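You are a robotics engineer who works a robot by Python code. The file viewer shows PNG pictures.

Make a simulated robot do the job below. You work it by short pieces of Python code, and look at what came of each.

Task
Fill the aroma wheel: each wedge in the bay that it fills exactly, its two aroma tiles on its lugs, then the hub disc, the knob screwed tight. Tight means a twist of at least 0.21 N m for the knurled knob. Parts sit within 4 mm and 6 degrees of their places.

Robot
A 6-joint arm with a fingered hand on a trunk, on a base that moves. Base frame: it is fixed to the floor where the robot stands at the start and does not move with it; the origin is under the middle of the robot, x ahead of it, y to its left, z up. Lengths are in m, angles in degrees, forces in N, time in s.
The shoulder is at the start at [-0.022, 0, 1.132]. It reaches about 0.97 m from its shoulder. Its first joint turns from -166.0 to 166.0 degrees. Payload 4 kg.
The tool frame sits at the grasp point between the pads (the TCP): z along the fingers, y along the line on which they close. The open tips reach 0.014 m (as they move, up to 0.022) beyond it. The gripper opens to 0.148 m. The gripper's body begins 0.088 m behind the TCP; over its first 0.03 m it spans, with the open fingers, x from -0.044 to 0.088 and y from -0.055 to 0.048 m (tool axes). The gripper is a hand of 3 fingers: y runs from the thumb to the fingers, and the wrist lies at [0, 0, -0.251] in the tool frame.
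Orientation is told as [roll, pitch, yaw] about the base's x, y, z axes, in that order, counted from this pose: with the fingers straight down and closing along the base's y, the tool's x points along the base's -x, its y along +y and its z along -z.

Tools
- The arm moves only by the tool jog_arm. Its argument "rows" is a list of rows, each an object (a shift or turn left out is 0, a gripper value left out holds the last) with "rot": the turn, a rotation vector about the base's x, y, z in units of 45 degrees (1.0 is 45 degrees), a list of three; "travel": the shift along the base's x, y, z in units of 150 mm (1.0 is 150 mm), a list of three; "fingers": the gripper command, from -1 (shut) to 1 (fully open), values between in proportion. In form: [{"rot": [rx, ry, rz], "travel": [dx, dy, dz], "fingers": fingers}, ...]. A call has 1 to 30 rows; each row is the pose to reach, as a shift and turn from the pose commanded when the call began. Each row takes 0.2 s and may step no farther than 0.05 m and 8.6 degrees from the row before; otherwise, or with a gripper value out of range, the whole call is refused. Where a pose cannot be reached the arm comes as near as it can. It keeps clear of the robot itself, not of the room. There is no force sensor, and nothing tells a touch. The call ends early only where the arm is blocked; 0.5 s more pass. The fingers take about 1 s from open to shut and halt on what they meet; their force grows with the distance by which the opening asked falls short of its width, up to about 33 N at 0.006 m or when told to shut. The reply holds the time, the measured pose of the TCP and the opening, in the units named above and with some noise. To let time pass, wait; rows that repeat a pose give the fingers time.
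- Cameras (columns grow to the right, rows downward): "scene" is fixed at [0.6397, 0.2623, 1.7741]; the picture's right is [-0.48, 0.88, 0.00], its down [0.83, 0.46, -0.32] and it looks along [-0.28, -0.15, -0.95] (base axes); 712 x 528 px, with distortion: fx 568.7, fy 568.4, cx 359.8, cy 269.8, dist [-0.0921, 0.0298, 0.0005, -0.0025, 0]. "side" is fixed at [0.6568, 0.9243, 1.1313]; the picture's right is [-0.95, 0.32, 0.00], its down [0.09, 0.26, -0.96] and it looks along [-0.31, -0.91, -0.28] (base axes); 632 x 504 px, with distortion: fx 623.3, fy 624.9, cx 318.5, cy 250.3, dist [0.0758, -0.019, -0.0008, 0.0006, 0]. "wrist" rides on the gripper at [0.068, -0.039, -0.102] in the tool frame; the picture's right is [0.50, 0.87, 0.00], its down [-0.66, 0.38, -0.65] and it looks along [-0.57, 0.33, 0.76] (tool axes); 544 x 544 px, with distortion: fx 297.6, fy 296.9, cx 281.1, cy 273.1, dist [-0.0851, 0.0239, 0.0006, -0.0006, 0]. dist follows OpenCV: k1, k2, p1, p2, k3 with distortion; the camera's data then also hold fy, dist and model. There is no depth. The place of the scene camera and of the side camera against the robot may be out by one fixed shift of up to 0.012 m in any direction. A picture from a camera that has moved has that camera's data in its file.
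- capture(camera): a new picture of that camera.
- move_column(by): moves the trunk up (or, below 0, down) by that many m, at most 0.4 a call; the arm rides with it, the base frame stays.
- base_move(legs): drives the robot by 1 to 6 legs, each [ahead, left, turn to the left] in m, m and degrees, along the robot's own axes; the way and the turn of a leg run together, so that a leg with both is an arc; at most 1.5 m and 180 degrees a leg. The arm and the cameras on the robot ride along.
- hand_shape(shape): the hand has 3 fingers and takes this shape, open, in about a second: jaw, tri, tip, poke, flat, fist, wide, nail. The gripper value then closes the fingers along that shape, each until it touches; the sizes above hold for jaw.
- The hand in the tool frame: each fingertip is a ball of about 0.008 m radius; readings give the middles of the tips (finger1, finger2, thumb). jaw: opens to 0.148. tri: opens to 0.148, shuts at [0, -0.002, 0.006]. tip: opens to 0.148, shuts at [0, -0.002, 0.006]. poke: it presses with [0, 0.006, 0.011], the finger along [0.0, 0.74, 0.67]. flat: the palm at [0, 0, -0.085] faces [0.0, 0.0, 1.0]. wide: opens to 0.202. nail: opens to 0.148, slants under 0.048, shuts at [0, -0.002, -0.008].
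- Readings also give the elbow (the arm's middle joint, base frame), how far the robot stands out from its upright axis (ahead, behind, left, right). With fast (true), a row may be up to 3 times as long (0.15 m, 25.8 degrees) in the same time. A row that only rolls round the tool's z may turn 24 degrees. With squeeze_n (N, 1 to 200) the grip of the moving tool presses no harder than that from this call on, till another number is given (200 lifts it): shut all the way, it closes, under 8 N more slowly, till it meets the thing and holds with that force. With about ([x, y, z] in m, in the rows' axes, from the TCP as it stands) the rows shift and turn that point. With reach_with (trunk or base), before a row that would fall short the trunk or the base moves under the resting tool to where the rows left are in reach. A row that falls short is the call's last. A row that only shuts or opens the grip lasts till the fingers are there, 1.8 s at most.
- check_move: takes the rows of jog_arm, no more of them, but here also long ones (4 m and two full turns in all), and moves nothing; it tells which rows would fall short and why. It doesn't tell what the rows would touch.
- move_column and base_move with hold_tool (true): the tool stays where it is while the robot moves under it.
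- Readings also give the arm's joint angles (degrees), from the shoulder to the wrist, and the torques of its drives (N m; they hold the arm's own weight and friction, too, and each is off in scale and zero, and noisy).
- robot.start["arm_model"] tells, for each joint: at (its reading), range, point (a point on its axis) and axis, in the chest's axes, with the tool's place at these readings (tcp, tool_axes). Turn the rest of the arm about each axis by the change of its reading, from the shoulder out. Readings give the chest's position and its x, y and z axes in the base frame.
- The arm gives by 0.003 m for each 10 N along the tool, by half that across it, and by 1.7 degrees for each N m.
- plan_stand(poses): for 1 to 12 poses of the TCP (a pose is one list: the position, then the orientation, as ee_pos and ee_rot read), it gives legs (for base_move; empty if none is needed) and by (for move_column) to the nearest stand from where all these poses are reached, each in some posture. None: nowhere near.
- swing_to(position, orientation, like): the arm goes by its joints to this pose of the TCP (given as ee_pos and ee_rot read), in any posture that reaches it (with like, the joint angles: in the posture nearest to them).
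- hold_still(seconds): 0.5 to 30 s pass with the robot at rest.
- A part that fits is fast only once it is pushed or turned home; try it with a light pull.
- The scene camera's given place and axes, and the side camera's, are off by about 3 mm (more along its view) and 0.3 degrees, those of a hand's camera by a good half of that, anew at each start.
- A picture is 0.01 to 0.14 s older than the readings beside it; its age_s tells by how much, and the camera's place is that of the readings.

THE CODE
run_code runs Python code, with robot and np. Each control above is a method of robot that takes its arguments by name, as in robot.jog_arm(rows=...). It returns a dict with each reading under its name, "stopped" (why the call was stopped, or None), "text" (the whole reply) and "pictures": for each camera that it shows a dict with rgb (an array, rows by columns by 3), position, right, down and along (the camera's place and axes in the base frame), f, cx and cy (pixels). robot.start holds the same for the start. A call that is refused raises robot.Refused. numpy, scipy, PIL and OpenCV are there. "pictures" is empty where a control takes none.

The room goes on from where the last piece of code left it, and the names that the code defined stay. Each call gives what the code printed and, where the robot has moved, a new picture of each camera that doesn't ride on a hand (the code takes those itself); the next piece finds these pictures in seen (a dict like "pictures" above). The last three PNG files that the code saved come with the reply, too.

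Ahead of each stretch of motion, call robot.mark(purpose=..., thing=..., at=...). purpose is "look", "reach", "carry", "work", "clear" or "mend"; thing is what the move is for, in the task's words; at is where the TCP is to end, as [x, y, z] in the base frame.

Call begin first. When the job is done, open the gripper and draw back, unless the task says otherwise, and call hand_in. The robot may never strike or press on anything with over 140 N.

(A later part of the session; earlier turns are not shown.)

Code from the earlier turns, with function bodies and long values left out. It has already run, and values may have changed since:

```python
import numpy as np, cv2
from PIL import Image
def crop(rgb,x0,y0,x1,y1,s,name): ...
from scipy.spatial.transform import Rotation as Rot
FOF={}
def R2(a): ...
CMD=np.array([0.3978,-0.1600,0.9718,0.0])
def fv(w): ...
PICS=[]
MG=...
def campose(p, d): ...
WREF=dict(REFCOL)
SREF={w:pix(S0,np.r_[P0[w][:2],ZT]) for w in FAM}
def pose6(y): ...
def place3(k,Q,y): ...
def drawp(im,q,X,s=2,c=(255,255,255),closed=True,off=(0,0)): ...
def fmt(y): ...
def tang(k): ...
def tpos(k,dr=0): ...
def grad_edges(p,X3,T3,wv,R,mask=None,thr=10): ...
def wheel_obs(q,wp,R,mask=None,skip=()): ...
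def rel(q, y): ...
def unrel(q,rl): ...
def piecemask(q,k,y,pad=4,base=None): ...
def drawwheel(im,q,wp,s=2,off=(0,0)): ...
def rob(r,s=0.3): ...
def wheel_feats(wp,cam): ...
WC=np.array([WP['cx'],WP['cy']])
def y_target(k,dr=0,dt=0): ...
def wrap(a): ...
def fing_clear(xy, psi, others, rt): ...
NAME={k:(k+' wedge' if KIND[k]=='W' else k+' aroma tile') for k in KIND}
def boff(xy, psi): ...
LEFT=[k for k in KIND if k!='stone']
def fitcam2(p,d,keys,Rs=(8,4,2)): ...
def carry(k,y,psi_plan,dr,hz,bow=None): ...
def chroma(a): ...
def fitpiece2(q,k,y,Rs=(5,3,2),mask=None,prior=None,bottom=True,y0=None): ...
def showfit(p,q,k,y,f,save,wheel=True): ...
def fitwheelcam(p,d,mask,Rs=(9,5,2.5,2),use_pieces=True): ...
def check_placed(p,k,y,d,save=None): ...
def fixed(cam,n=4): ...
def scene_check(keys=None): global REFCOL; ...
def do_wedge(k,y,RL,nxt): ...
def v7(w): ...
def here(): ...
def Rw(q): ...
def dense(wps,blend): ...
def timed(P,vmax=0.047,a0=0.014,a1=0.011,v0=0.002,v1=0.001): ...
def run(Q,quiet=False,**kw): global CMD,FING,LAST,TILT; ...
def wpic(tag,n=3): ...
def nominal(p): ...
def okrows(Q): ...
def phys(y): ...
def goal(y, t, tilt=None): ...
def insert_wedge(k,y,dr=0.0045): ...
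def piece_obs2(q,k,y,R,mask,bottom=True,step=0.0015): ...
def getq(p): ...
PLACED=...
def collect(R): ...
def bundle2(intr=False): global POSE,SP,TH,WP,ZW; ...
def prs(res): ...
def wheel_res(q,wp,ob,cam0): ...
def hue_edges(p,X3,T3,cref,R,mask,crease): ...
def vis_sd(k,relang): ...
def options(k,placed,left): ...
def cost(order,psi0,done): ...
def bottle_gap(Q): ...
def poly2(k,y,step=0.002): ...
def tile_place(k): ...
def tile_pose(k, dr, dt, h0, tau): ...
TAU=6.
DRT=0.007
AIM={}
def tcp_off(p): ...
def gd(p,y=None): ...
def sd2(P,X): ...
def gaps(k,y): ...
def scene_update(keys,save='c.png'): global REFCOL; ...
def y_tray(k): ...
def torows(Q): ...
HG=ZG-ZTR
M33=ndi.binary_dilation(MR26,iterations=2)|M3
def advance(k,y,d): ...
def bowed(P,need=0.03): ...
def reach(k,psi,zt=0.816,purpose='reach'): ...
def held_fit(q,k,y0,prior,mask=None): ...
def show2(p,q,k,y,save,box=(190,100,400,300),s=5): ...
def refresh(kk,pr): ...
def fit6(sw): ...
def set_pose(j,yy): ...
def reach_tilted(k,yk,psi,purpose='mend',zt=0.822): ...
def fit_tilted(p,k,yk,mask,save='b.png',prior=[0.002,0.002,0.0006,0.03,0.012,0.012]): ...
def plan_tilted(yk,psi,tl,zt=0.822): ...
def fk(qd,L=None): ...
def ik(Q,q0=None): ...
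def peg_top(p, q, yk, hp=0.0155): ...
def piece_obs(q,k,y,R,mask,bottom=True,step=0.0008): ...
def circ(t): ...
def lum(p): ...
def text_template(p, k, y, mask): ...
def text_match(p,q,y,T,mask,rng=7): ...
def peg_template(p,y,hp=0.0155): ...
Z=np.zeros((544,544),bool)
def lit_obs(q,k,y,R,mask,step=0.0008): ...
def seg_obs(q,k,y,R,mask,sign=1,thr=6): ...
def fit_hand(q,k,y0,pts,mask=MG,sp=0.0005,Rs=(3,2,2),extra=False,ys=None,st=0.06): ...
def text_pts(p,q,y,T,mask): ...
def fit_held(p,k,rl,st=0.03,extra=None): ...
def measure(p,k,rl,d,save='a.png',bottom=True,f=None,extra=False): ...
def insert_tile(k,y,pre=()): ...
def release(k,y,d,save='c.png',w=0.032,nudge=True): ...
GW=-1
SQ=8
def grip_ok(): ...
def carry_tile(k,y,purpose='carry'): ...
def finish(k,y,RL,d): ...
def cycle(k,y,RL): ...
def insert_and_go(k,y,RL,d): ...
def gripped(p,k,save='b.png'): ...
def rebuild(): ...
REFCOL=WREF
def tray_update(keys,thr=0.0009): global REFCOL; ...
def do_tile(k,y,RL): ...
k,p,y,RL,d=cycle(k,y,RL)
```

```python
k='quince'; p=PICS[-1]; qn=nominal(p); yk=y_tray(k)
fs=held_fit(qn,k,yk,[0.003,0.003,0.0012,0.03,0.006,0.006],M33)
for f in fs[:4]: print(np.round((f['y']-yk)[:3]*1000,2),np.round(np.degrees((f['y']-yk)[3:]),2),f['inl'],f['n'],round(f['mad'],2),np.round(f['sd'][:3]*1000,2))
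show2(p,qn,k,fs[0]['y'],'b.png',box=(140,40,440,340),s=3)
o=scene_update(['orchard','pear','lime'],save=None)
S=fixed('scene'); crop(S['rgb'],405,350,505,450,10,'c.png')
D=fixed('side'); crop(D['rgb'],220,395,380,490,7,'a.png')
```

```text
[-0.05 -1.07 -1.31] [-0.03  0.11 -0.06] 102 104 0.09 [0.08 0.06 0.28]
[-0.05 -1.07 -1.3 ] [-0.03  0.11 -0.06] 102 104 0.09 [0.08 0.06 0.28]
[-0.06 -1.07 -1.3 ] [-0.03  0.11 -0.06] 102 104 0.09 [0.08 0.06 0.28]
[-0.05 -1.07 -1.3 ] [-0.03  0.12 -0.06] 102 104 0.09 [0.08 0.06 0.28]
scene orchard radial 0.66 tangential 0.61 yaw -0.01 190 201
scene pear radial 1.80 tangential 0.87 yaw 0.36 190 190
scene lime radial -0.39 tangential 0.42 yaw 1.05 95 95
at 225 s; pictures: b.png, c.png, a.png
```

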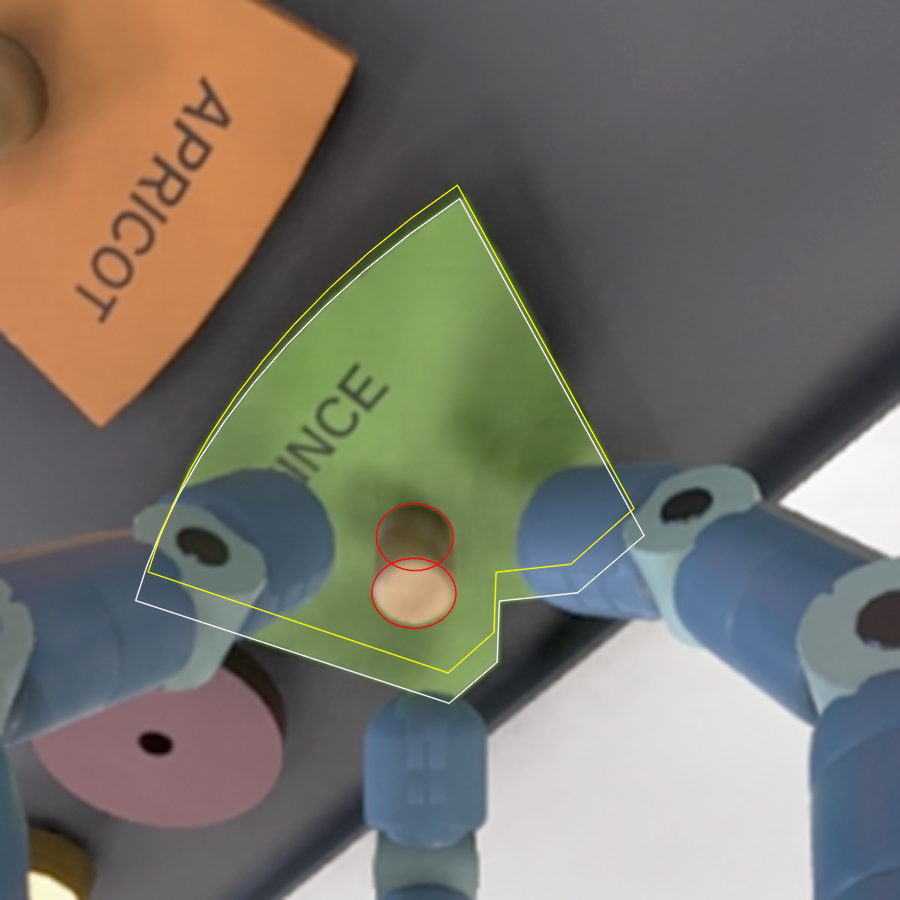

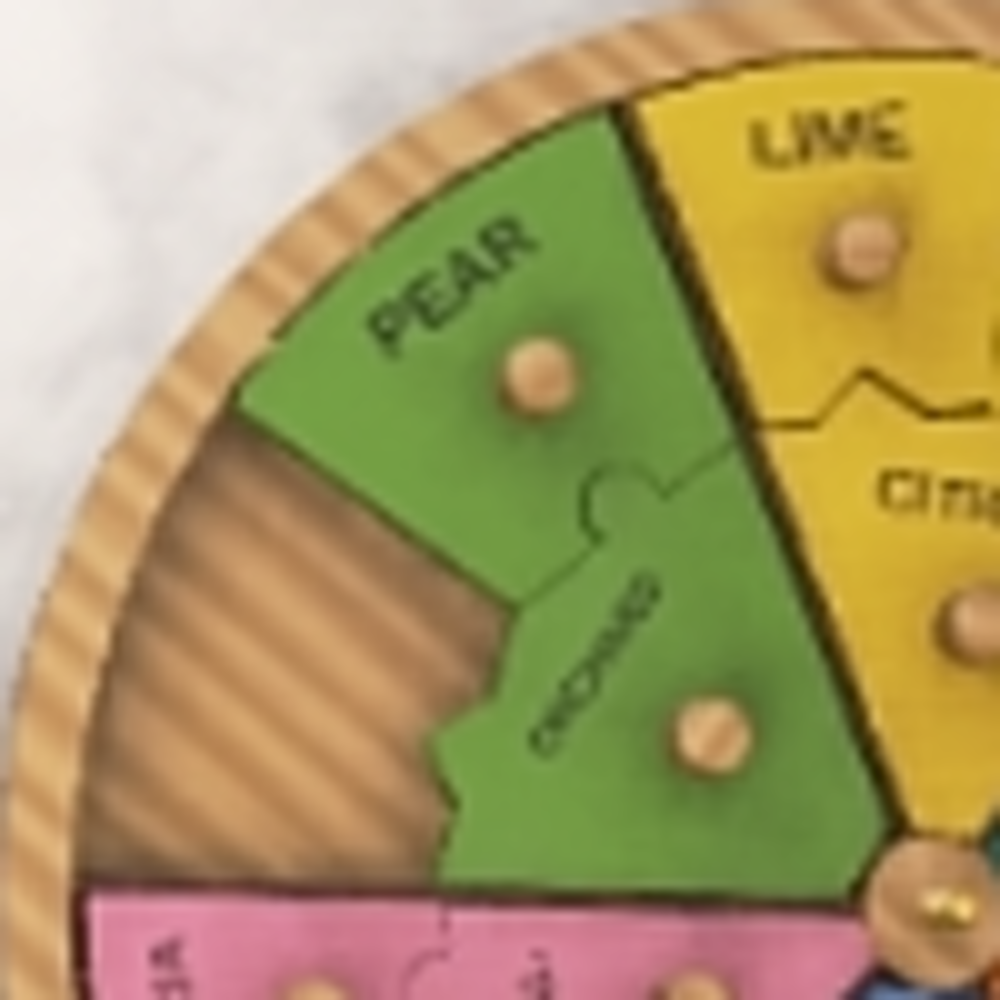

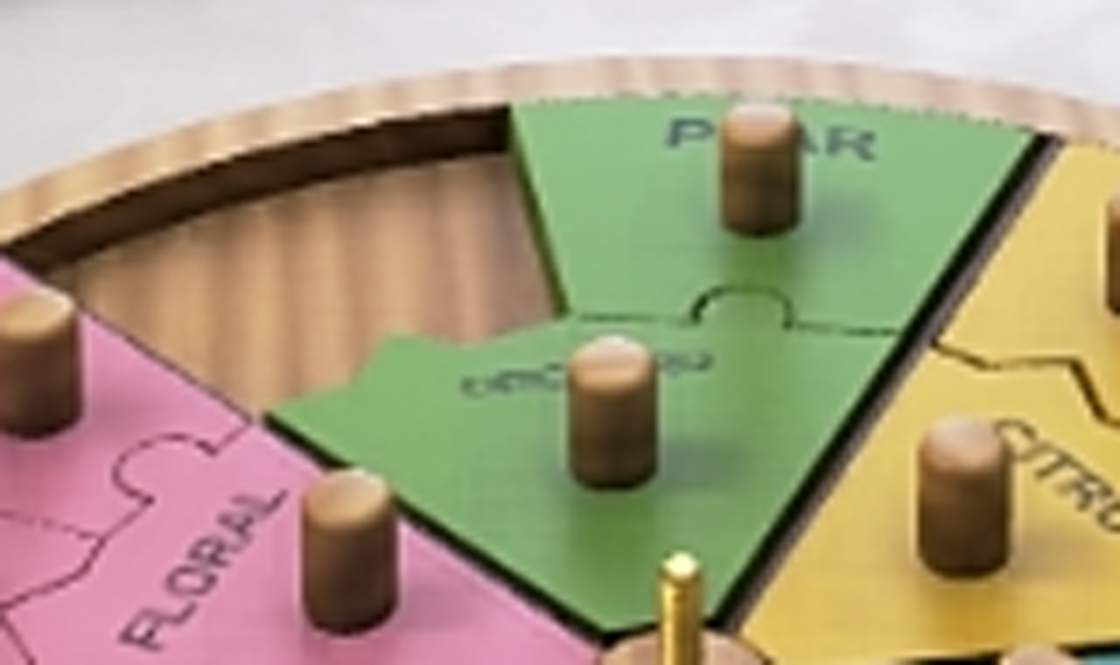

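```python
def grasp(k,p):
    qn=nominal(p); yk=y_tray(k)
    f=held_fit(qn,k,yk,[0.003,0.003,0.0012,0.03,0.006,0.006],M33)[0]; e=(f['y']-yk)[:3]
    print('pre: piece off',np.round(e*1000,2),np.round(np.degrees((f['y']-yk)[3:]),2),f['inl'],f['n'],'mad %.2f'%f['mad'],'sd',np.round(f['sd'][:3]*1000,2))
    assert f['inl']>80 and f['inl']>0.9*f['n'] and np.linalg.norm(e)<0.0045
    q=campose(qn,np.r_[-e,0,0,0]); p['q']={a:q[a] for a in ('position','right','down','along')}; p['noq']=True
    g=fitpiece2(q,k,yk,Rs=(2,2),mask=M33,prior=[0.002,0.002,0.0001,0.03,0.001,0.001]); set_pose(k,g['y'])
    G=here(); G[:3]=yk[:3]+[0,0,HG]+e*[0.8,0.8,0.7]-p['b']; G1=here()*0.35+G*0.65; G2=G.copy(); G2[4]=GW
    r=run([G1,G,G2],squeeze_n=SQ); print(r['fingertips'])
    return wpic('grip '+k)
def reach(k,psi,zt=0.816,purpose='reach'):
    yk=y_tray(k); pk=yk[:2]; g=pk-boff(pk,psi); h=here(); w=fv(0.032); zg=yk[2]+HG; zt=max(zt,h[2]+0.024)
    if abs(h[4]-w)<0.045 or h[4]>w: w=h[4]
    Q=bowed(dense([h,[h[0],h[1],zt,h[3],h[4]],[g[0],g[1],zg+0.04,psi,w],[g[0],g[1],zg+0.010,psi,w]],[(max(zt-h[2]-0.015,0.012),0.06),(0.05,0.022)]))
    Q[:,4]=w; okrows(Q)
    robot.mark(purpose=purpose,thing=NAME[k],at=[float(g[0]),float(g[1]),float(zg)])
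    r=run(Q); tips=np.array(r['fingertips']); print(r['fingertips']); assert np.hypot(tips[:,0],tips[:,1]).min()>0.0175
    return grasp(k,wpic('pre '+k))
p=grasp(k,p); y,RL=gripped(p,k)
print(tile_place('quince'))
```

```text
pre: piece off [-0.05 -1.07 -1.31] [-0.03  0.11 -0.06] 102 104 mad 0.09 sd [0.08 0.06 0.28]
rows 3 t 227.3 cmd [  0.6973   0.0106   0.7711 -75.      -1.       0.       0.    ] err mm [-1.2 -1.1 -0.4] rot [0.0, -0.2, -74.9] w 0.0106 stop None
[[0.0095, 0.0053, 0.0066], [-0.0114, 0.0051, 0.0055], [0.0004, -0.0134, 0.0052]]
tray cam d [-1.25 -0.02  0.05] [-0.16 -0.19  0.25] n 118 mad 0.11
text 561 [ 0.14 -0.02 -0.02] 0.99
grip quince xyz [698.76   8.78 751.21] yaw 183.76 tilt [ 0.09 -0.  ] moved [ 1.49 -2.2  -0.45] turned -0.58 119 125 mad 0.15 peg in cam [ -0.72 -18.91 142.51] even grip: True (array([-0.9, -1.2]), 12.3)
aim quince dr -0.26 dt 0.60 {'wedge': 0.53, 'mate': 0.34, 'rib': 0.27, 'rim': 0.88}
(np.float64(-0.0002615236036784952), np.float64(0.0006000000000000007))
at 227 s; pictures: scene, side, b.png
```

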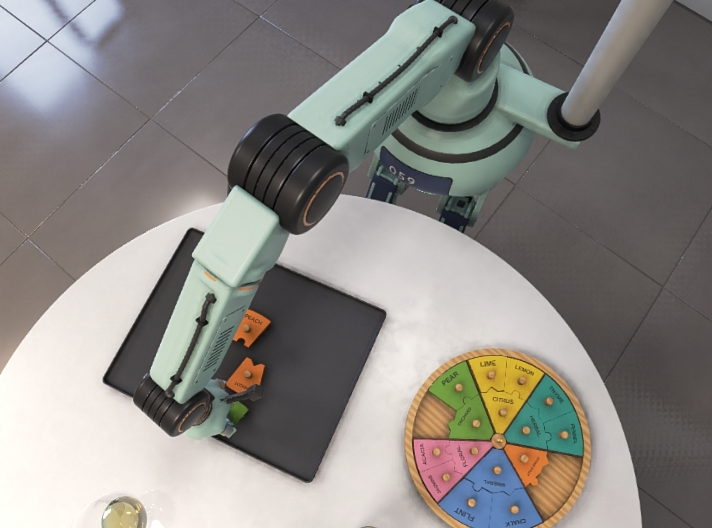

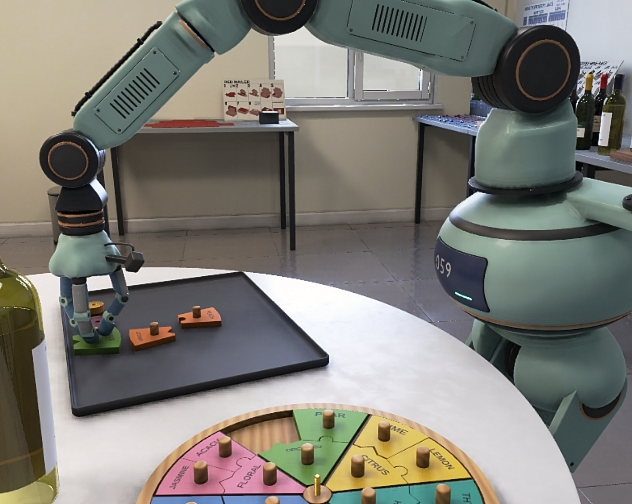

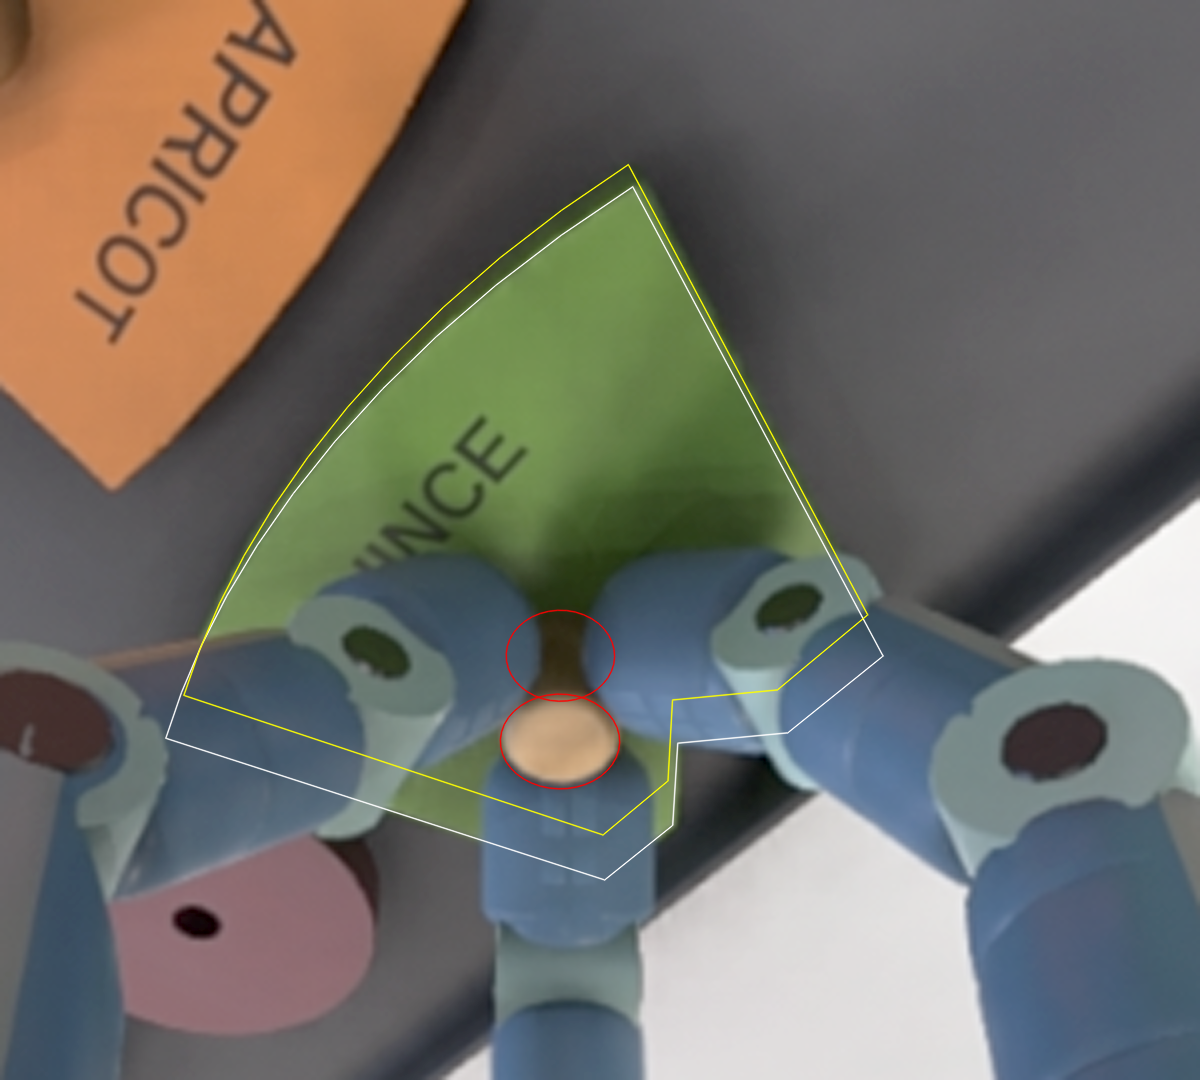

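```python
def tile_place(k):
    w=FOF[k]; a=np.radians(tang(k)); u=np.array([np.cos(a),np.sin(a)]); t=np.array([-u[1],u[0]])
    yw=PLACED[w]; y0=y_target(w); lug=WC+u*0.092; lug2=R2(yw[3]-y0[3])@(lug-y0[:2])+yw[:2]; dl=lug2-lug
    dr=max(dl@u-0.0011,-0.0009); best=None
    for dt in np.arange(-0.001,0.00101,0.0001):
        g=gaps(k,y_target(k,max(dr,dl@u),dt)); s=min(g['rib'],g['mate'],0.00085-abs(dt-dl@t))
        if best is None or s>best[0]: best=(s,dt,g)
    print('aim',k,'dr %.2f dt %.2f'%(dr*1000,best[1]*1000),{a:round(float(b*1000),2) for a,b in best[2].items()})
    return dr,best[1]
k,p,y,RL,d=cycle(k,y,RL)
```

```text
aim quince dr -0.76 dt 0.60 {'wedge': 0.53, 'mate': 0.34, 'rib': 0.27, 'rim': 0.88}
rows 17 t 231.1 cmd [ 0.5204  0.3458  0.7969 20.0424 -1.     -5.9238 -1.0131] err mm [ 0.9 -0.4 -0. ] rot [-5.8, 0.8, 19.9] w 0.0116 stop None
[[0.0097, 0.0045, 0.0048], [-0.0112, 0.0051, 0.0055], [0.0004, -0.0134, 0.0052]] (array([-0.9, -1.3]), 12.1) bottle gap 0.087
in hand moved [-0.85  0.04  0.84] [0.66 0.18 2.43] peg in cam [ -0.11 -18.8  141.49] text [0.99, 0.97]
cam d [-0.2  -0.16 -0.17] [ 0.18 -0.3  -0.06] n (131, 554) mad 0.17 sd [0.09 0.05 0.07]
piece xyz [523.69 344.29 778.12] yaw -80.61 tilt [-5.56  1.22] n 149 121 mad 0.22 sd [0.08 0.06 0.36] [0.14 0.43 0.51]
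OFF target: radial 5.89 tangential 0.27 z 17.58 yaw 0.59
vs hover aim [-0.37  0.22  1.1 ] [0.59 0.37 2.14]
finger gap mm 9.4
CHECK
STOP
at 231 s; pictures: scene, side, a.png
```

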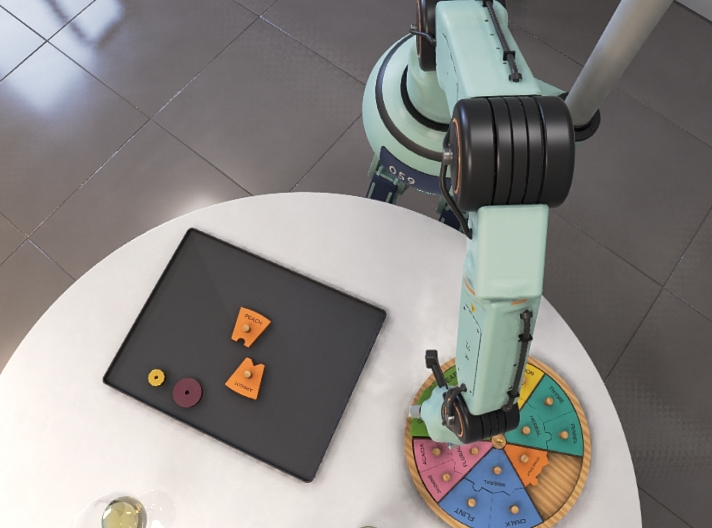

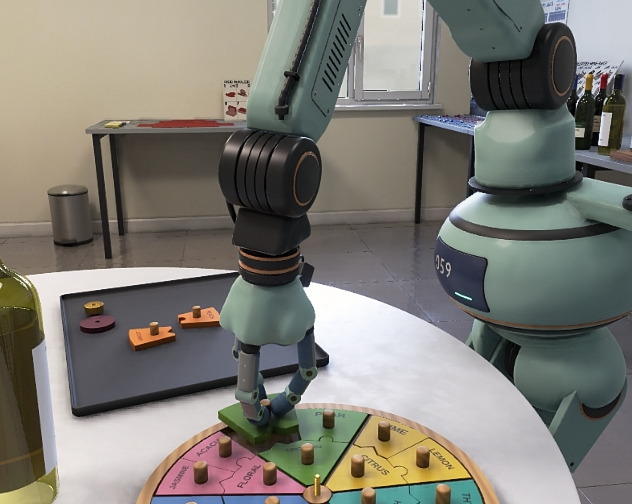

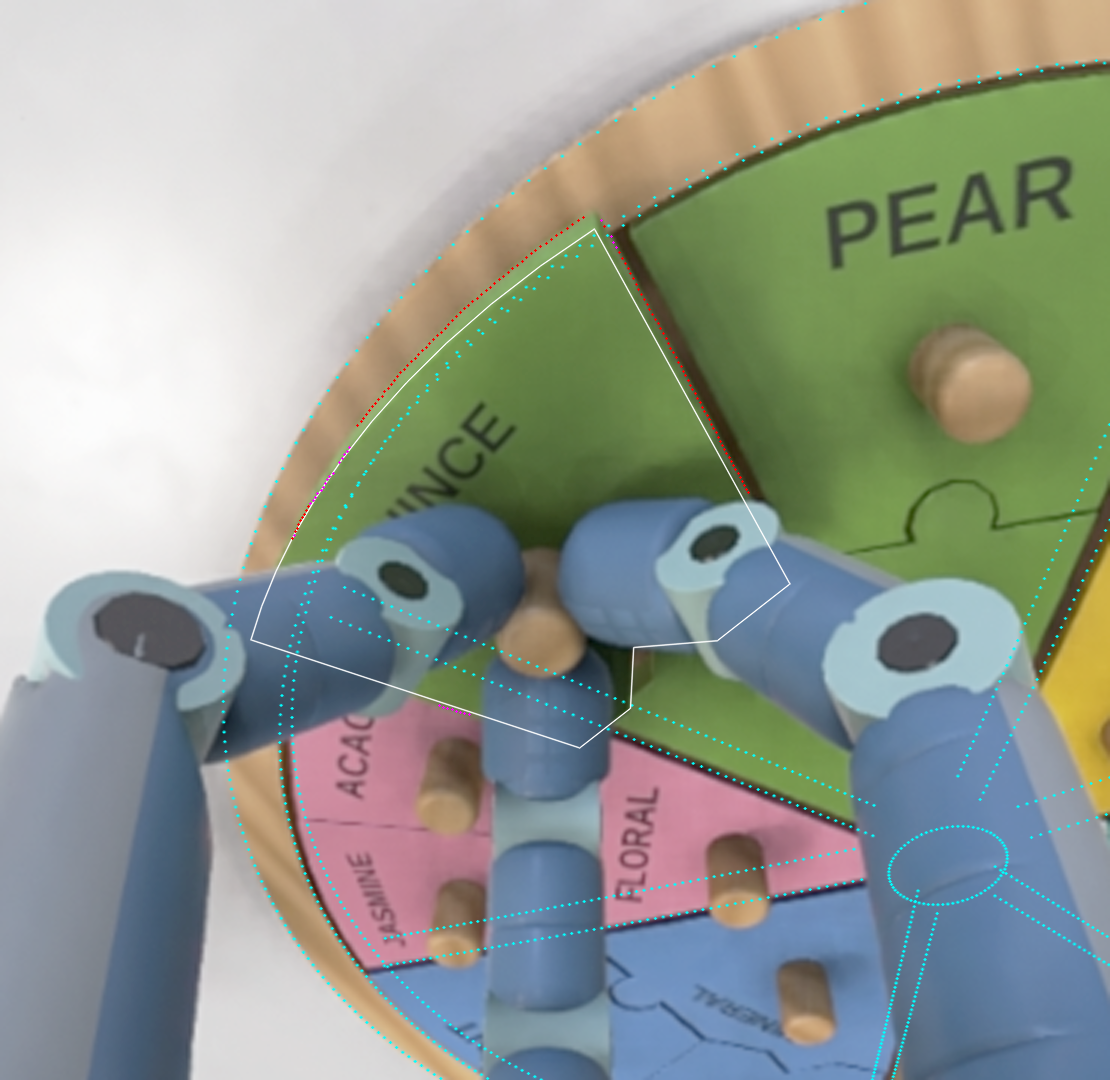

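```python
pg=[a for a in PICS if a['tag']=='grip quince'][-1]; RLg=rel(getq(pg),pg['y']); qn=nominal(p); yg=unrel(qn,RLg)
Tg=text_template(pg,k,pg['y'],MG); print(text_match(p,qn,yg,Tg,MG)[2:], text_match(p,qn,yg,peg_template(pg,pg['y']),Z,rng=3)[2:])
for st,sp in ((0.03,0.0005),(0.01,0.001),(0.005,0.001)):
    f=fit_hand(qn,k,yg,[],sp=sp,st=st); print(np.round((f['y']-yg)[:3]*1000,2),np.round(np.degrees((f['y']-yg)[3:]),2),f['inl'],f['n'],round(f['mad'],2),np.round(np.degrees(f['sd'][3:]),2))
show2(p,qn,k,f['y'],'b.png',box=(170,90,390,310),s=5); showfit(p,qn,k,f['y'],f,'c.png',wheel=False)
a=pg['rgb'][90:310,170:390].astype(float); b=p['rgb'][90:310,170:390].astype(float)
Image.fromarray(cv2.resize(np.clip(np.dstack([a[...,1],b[...,1],b[...,1]])*1.3,0,255).astype(np.uint8),None,fx=5,fy=5,interpolation=cv2.INTER_CUBIC)).save('a.png')
```

```text
(array([ 0.2769,  0.0913, -0.0799]), np.float64(0.9791141748428345)) (array([-0.0412,  0.1207,  0.4142]), np.float64(0.8700972199440002))
[-0.93  0.01  0.26] [0.46 1.7  0.56] 135 152 0.12 [0.12 0.92 0.84]
[-1.06  0.09  0.54] [ 0.43  0.29 -0.06] 131 152 0.12 [0.14 0.54 0.51]
[-1.07  0.09  0.61] [ 0.41  0.07 -0.02] 128 152 0.11 [0.14 0.28 0.28]
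at 231 s; pictures: b.png, c.png, a.png
```

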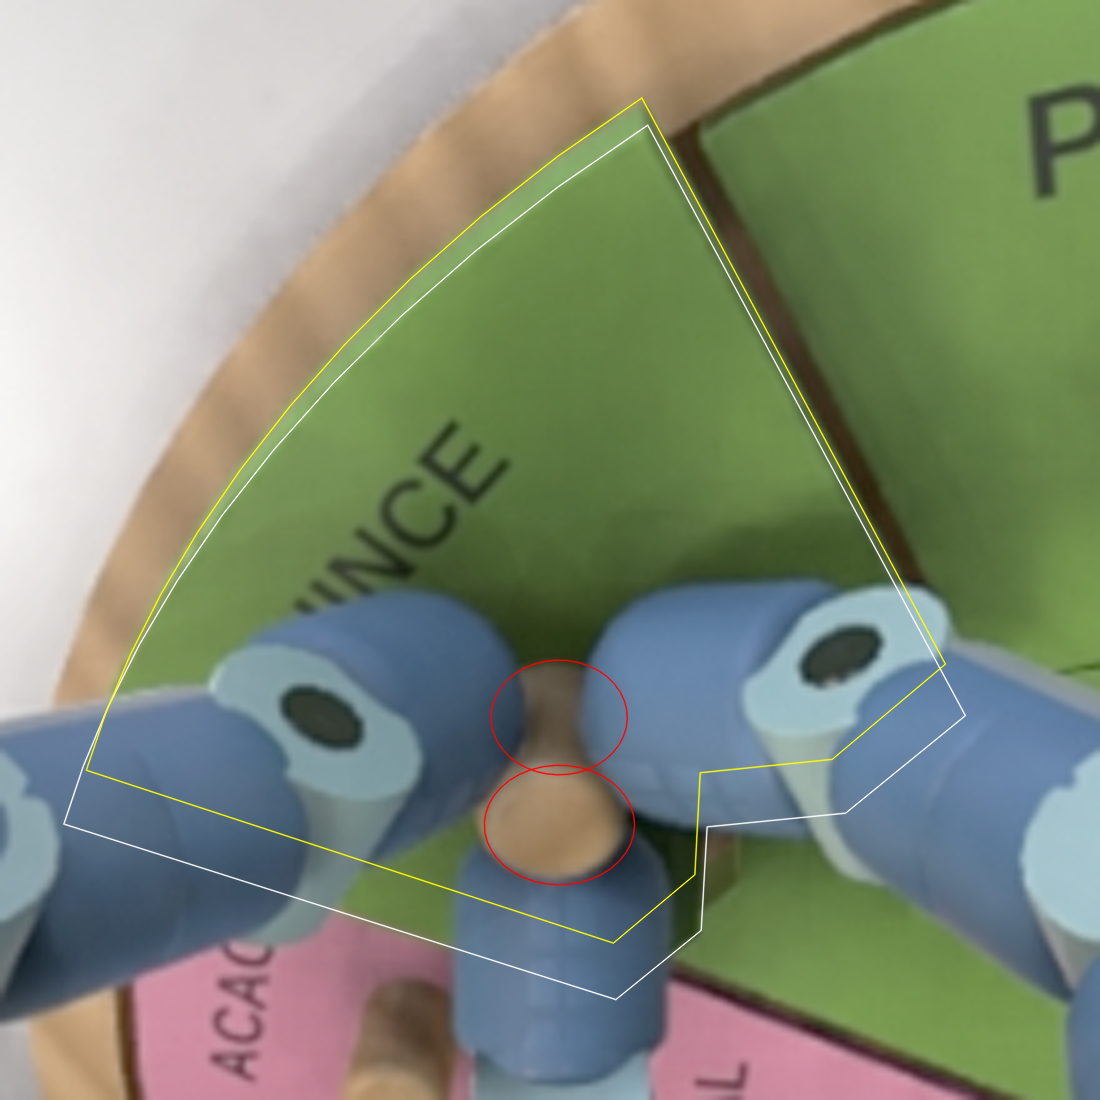

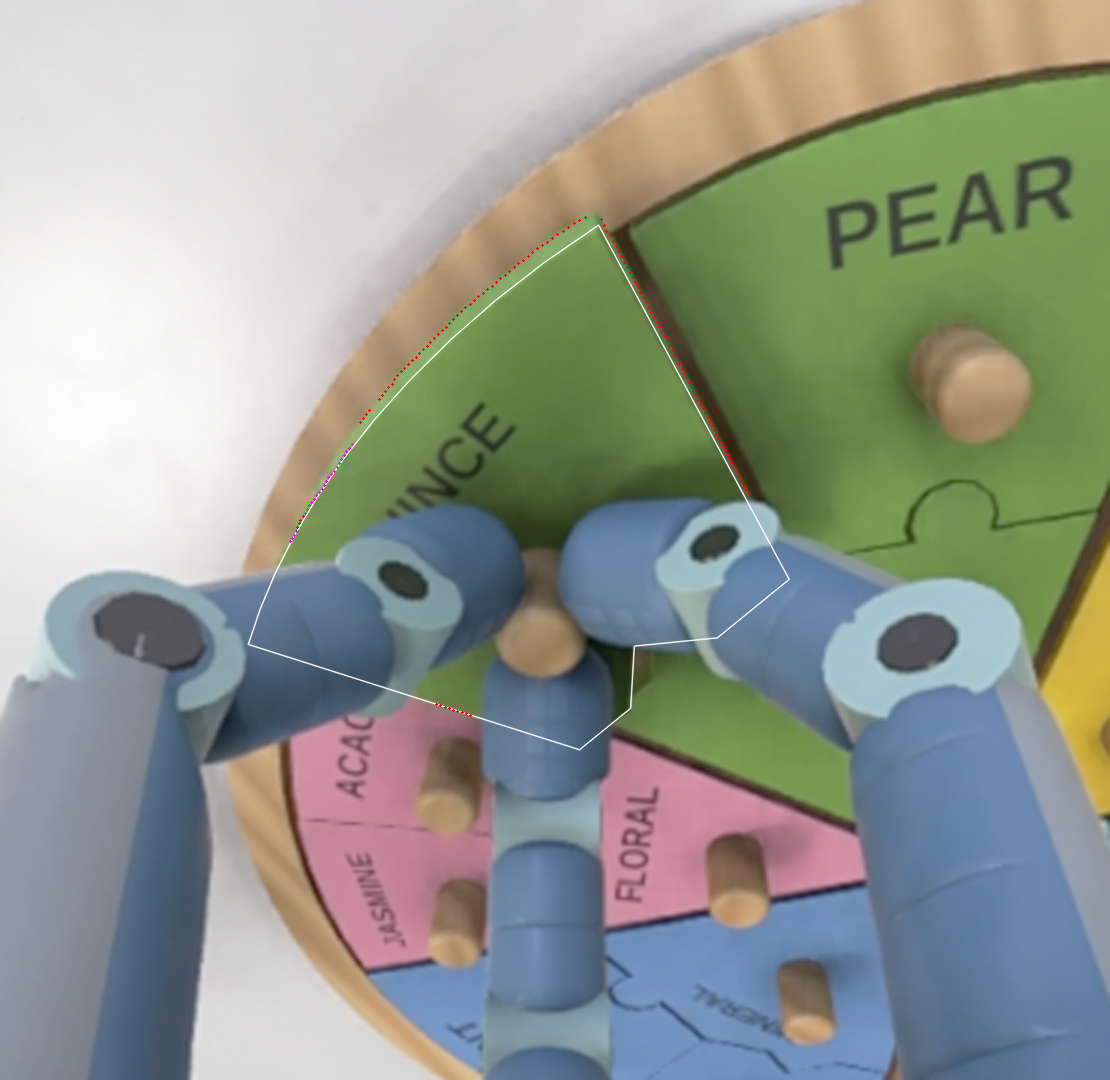

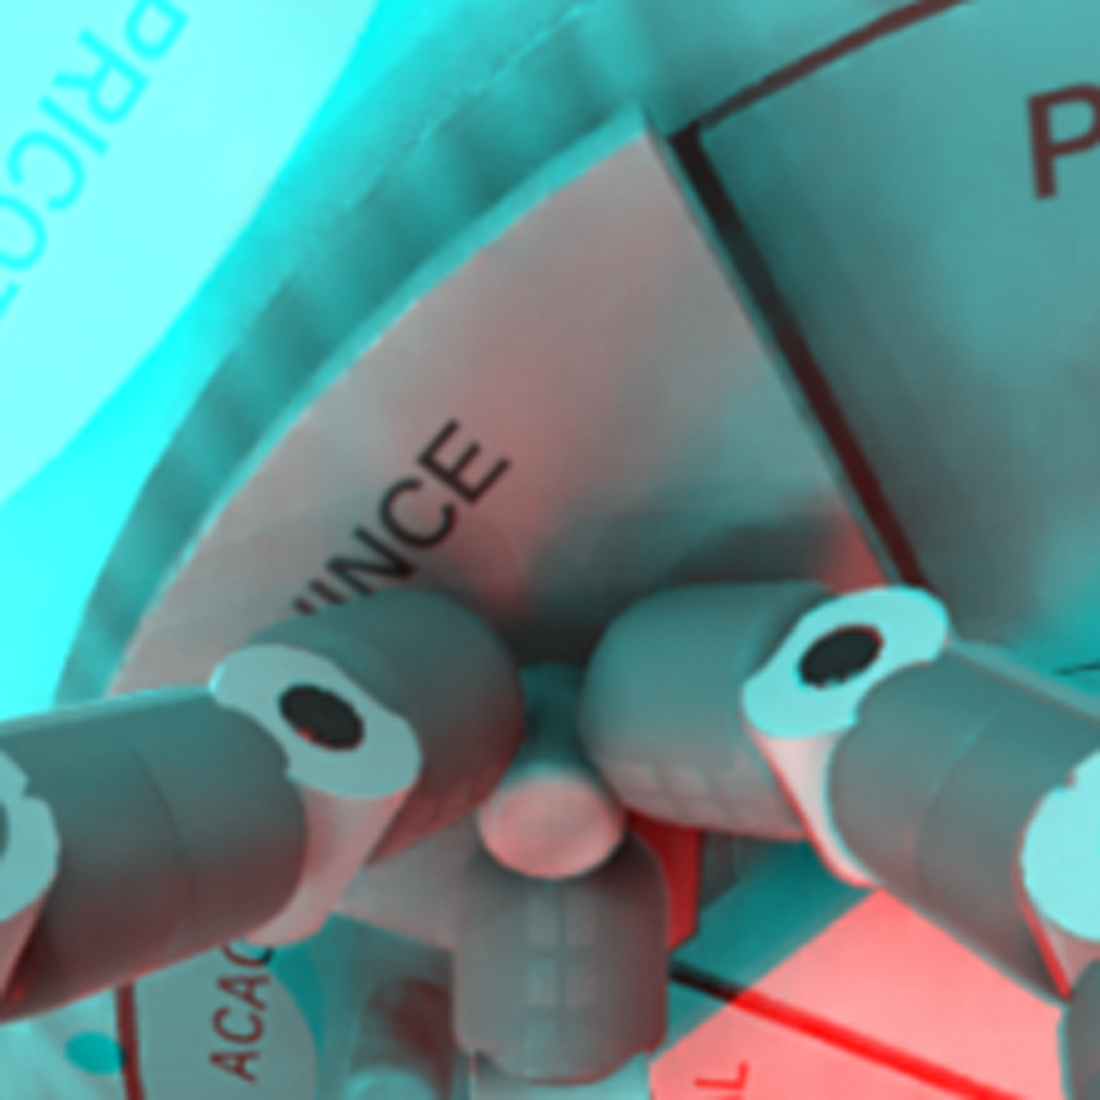

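```python
f2=dict(f); f2['y']=yg*0.6+f['y']*0.4
y,RL,d,q=measure(p,k,RLg,np.zeros(6),f=f2,save=None); tray_update(LEFT)
k,p,y,RL,d=insert_and_go(k,y,RL,d)
```

```text
in hand moved [-0.43  0.03  0.24] [ 0.16  0.03 -0.01] peg in cam [ -0.39 -18.95 142.14] text []
cam d [-0.21 -0.15 -0.17] [ 0.18 -0.3  -0.06] n (131, 555) mad 0.17 sd [0.09 0.05 0.07]
piece xyz [524.11 344.3  777.53] yaw -81.11 tilt [-5.72 -1.22] n 152 128 mad 0.11 sd [0.07 0.07 0.3 ] [0.14 0.28 0.28]
OFF target: radial 5.95 tangential 0.69 z 16.99 yaw 0.08
rows 8 t 233.1 cmd [ 0.5197  0.3505  0.7796 19.971  -1.     -0.1999  0.202 ] err mm [-0.5 -1.3  1.2] rot [-0.1, 0.1, 19.9] w 0.0115 stop None
[[0.0113, 0.0049, 0.0055], [-0.0112, 0.0051, 0.0055], [0.0004, -0.0134, 0.0052]]
in hand moved [-0.02 -0.07  0.05] [ 0.4   0.1  -0.07] peg in cam [ -0.42 -18.97 142.06] text []
cam d [-0.11 -1.44  0.86] [ 0.19 -0.32 -0.02] n (130, 495) mad 0.14 sd [0.1  0.06 0.07]
piece xyz [523.09 349.63 761.36] yaw -80.73 tilt [ 0.11 -0.1 ] n 67 66 mad 0.07 sd [0.39 0.12 0.37] [0.35 0.66 0.63]
OFF target: radial 0.52 tangential 0.49 z 0.82 yaw 0.47
nudge [-0.1  0.8 -0.6]
rows 1 t 233.5 cmd [ 0.5196  0.3512  0.779  19.971  -1.     -0.1999  0.202 ] err mm [ 0.2 -0.6  1.2] rot [-0.1, 0.1, 19.9] w 0.0115 stop None
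rows 1 t 234.6 cmd [ 0.5196  0.3512  0.779  19.971  -0.5676 -0.1999  0.202 ] err mm [ 0.1 -1.1  1. ] rot [-0.1, 0.1, 19.9] w 0.0326 stop None
[[0.021, 0.0111, 0.0058], [-0.0196, 0.012, 0.0059], [-0.0007, -0.0241, 0.0051]]
PLACED quince radial -0.29 tangential 0.18 yaw 0.34 mad 0.12 91 91 | free z -0.63 tilt [ 0.42 -0.96] cam d [-0.46 -1.26  0.44]
refresh orchard [-0.51 -0.39] -359.84 was [0.12 0.71] -360.07 132 133 True
rows 13 t 237.5 cmd [ 0.5423 -0.0251  0.782  20.     -0.5676  0.      0.    ] err mm [ 0.1 -2.   0.7] rot [-0.1, 0.1, 19.9] w 0.0333 stop None
[[0.021, 0.0111, 0.0058], [-0.0213, 0.012, 0.0052], [-0.0007, -0.0241, 0.0051]]
pre: piece off [-1.2  -1.13  1.2 ] [ 0.23 -0.    0.16] 115 129 mad 0.10 sd [0.08 0.11 0.31]
Traceback (most recent call last):
  File "code95", line 5, in insert_and_go
    return finish(k,y,RL,d)
  File "code93", line 27, in finish
    nk=ORDER[ORDER.index(k)+1]; p=reach(nk,PLAN[nk][0]); yy,rl=gripped(p,nk); scene_update([j for j in PLACED if FOF[j]==FOF[k]])
                                  ~~~~~^^^^^^^^^^^^^^^^
  File "code102", line 19, in reach
    return grasp(k,wpic('pre '+k))
  File "code102", line 6, in grasp
    assert f['inl']>80 and f['inl']>0.9*f['n'] and np.linalg.norm(e)<0.0045
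           ^^^^^^^^^^^^^^^^^^^^^^^^^^^^^^^^^^^^^^^^^^^^^^^^^^^^^^^^^^^^^^^^
AssertionError
at 237 s; pictures: scene, side, b.png, a.png
```

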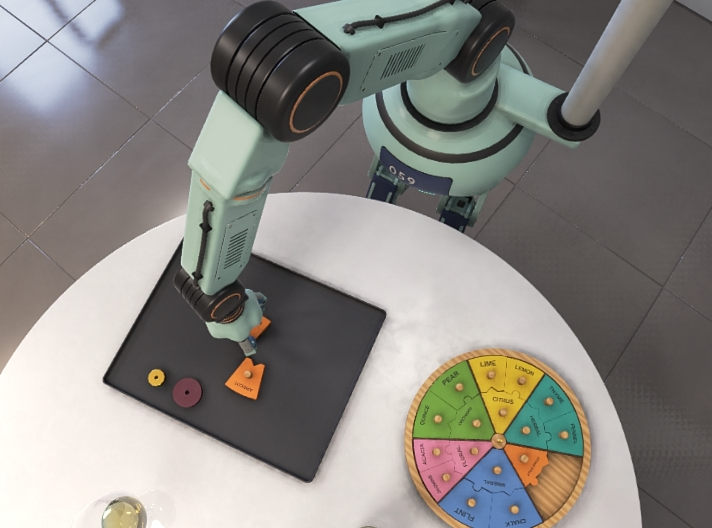

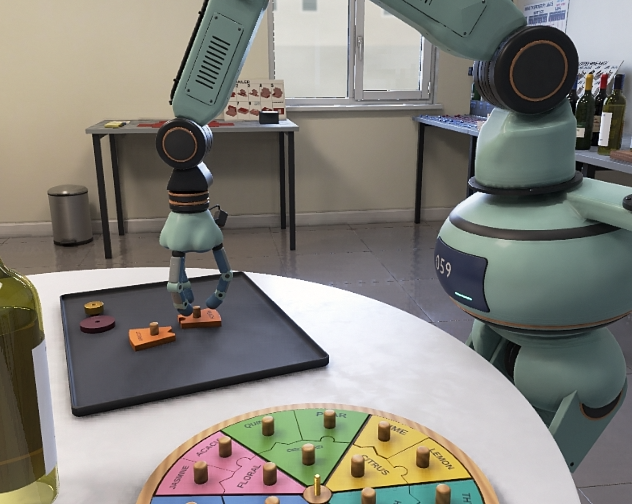

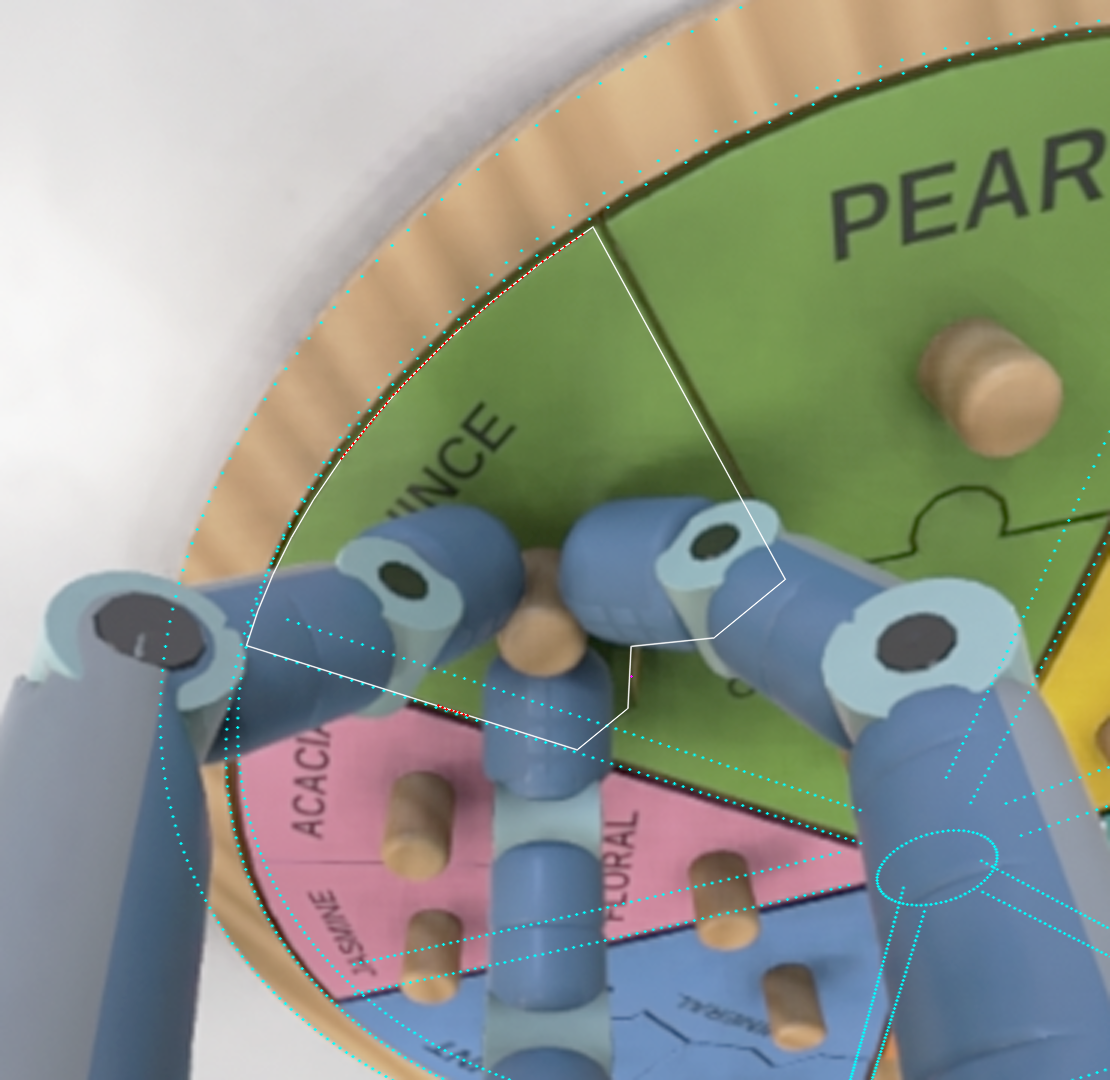

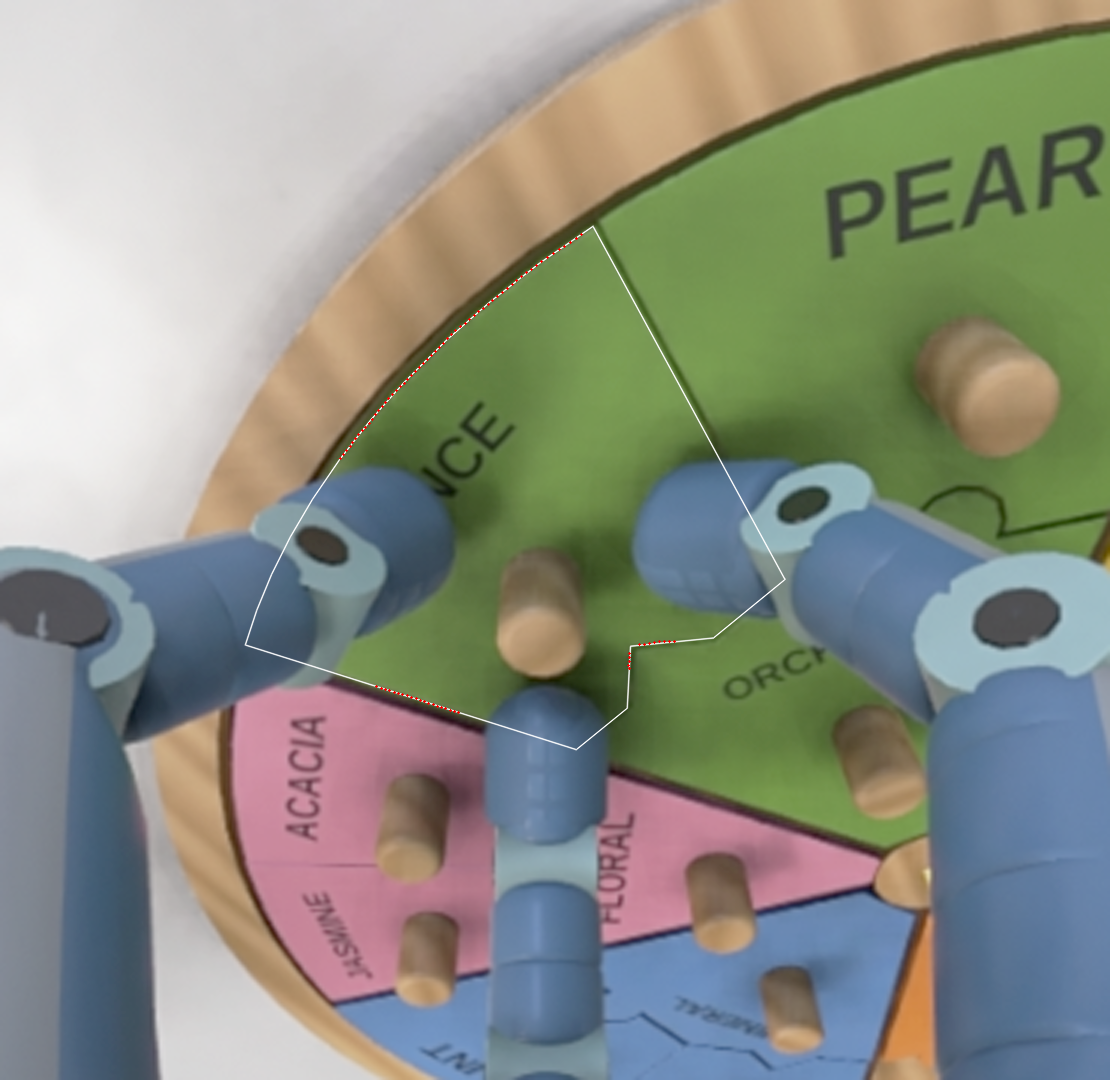

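```python
refresh('pear',[a for a in PICS if a['tag']=='rel quince'][-1])
k='peach'; p=PICS[-1]; qn=nominal(p); yk=y_tray(k)
fs=held_fit(qn,k,yk,[0.003,0.003,0.0012,0.03,0.006,0.006],M33)
for f in fs[:4]: print(np.round((f['y']-yk)[:3]*1000,2),np.round(np.degrees((f['y']-yk)[3:]),2),f['inl'],f['n'],round(f['mad'],2),np.round(f['sd'][:3]*1000,2))
show2(p,qn,k,fs[0]['y'],'b.png',box=(170,80,410,320),s=4); showfit(p,qn,k,fs[0]['y'],fs[0],'a.png',wheel=False)
qn['mask']=M33; print(fitcam2(qn,np.zeros(6),LEFT))
o=scene_update(['orchard','pear','quince'])
```

```text
refresh pear [ 0.45 -0.22] -359.45 was [0.75 1.07] -360.66 230 232 True
[-1.2  -1.13  1.2 ] [ 0.23 -0.    0.16] 115 129 0.1 [0.08 0.11 0.31]
[-1.2  -1.13  1.19] [0.24 0.   0.16] 114 130 0.11 [0.08 0.11 0.31]
[-1.19 -1.14  1.22] [ 0.21 -0.02  0.14] 114 126 0.1 [0.08 0.11 0.31]
[-1.18 -1.15  1.22] [ 0.19 -0.01  0.12] 114 126 0.1 [0.07 0.11 0.31]
(array([ 0.0007, -0.0006,  0.0011,  0.0008, -0.0021, -0.0013]), 145, np.float64(0.06939151356209211))
scene orchard radial 0.05 tangential -0.32 yaw -0.07 187 188
scene pear radial 1.76 tangential -0.52 yaw 0.25 203 203
scene quince radial 1.61 tangential 0.60 yaw 0.46 142 142
at 237 s; pictures: b.png, a.png, c.png
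```

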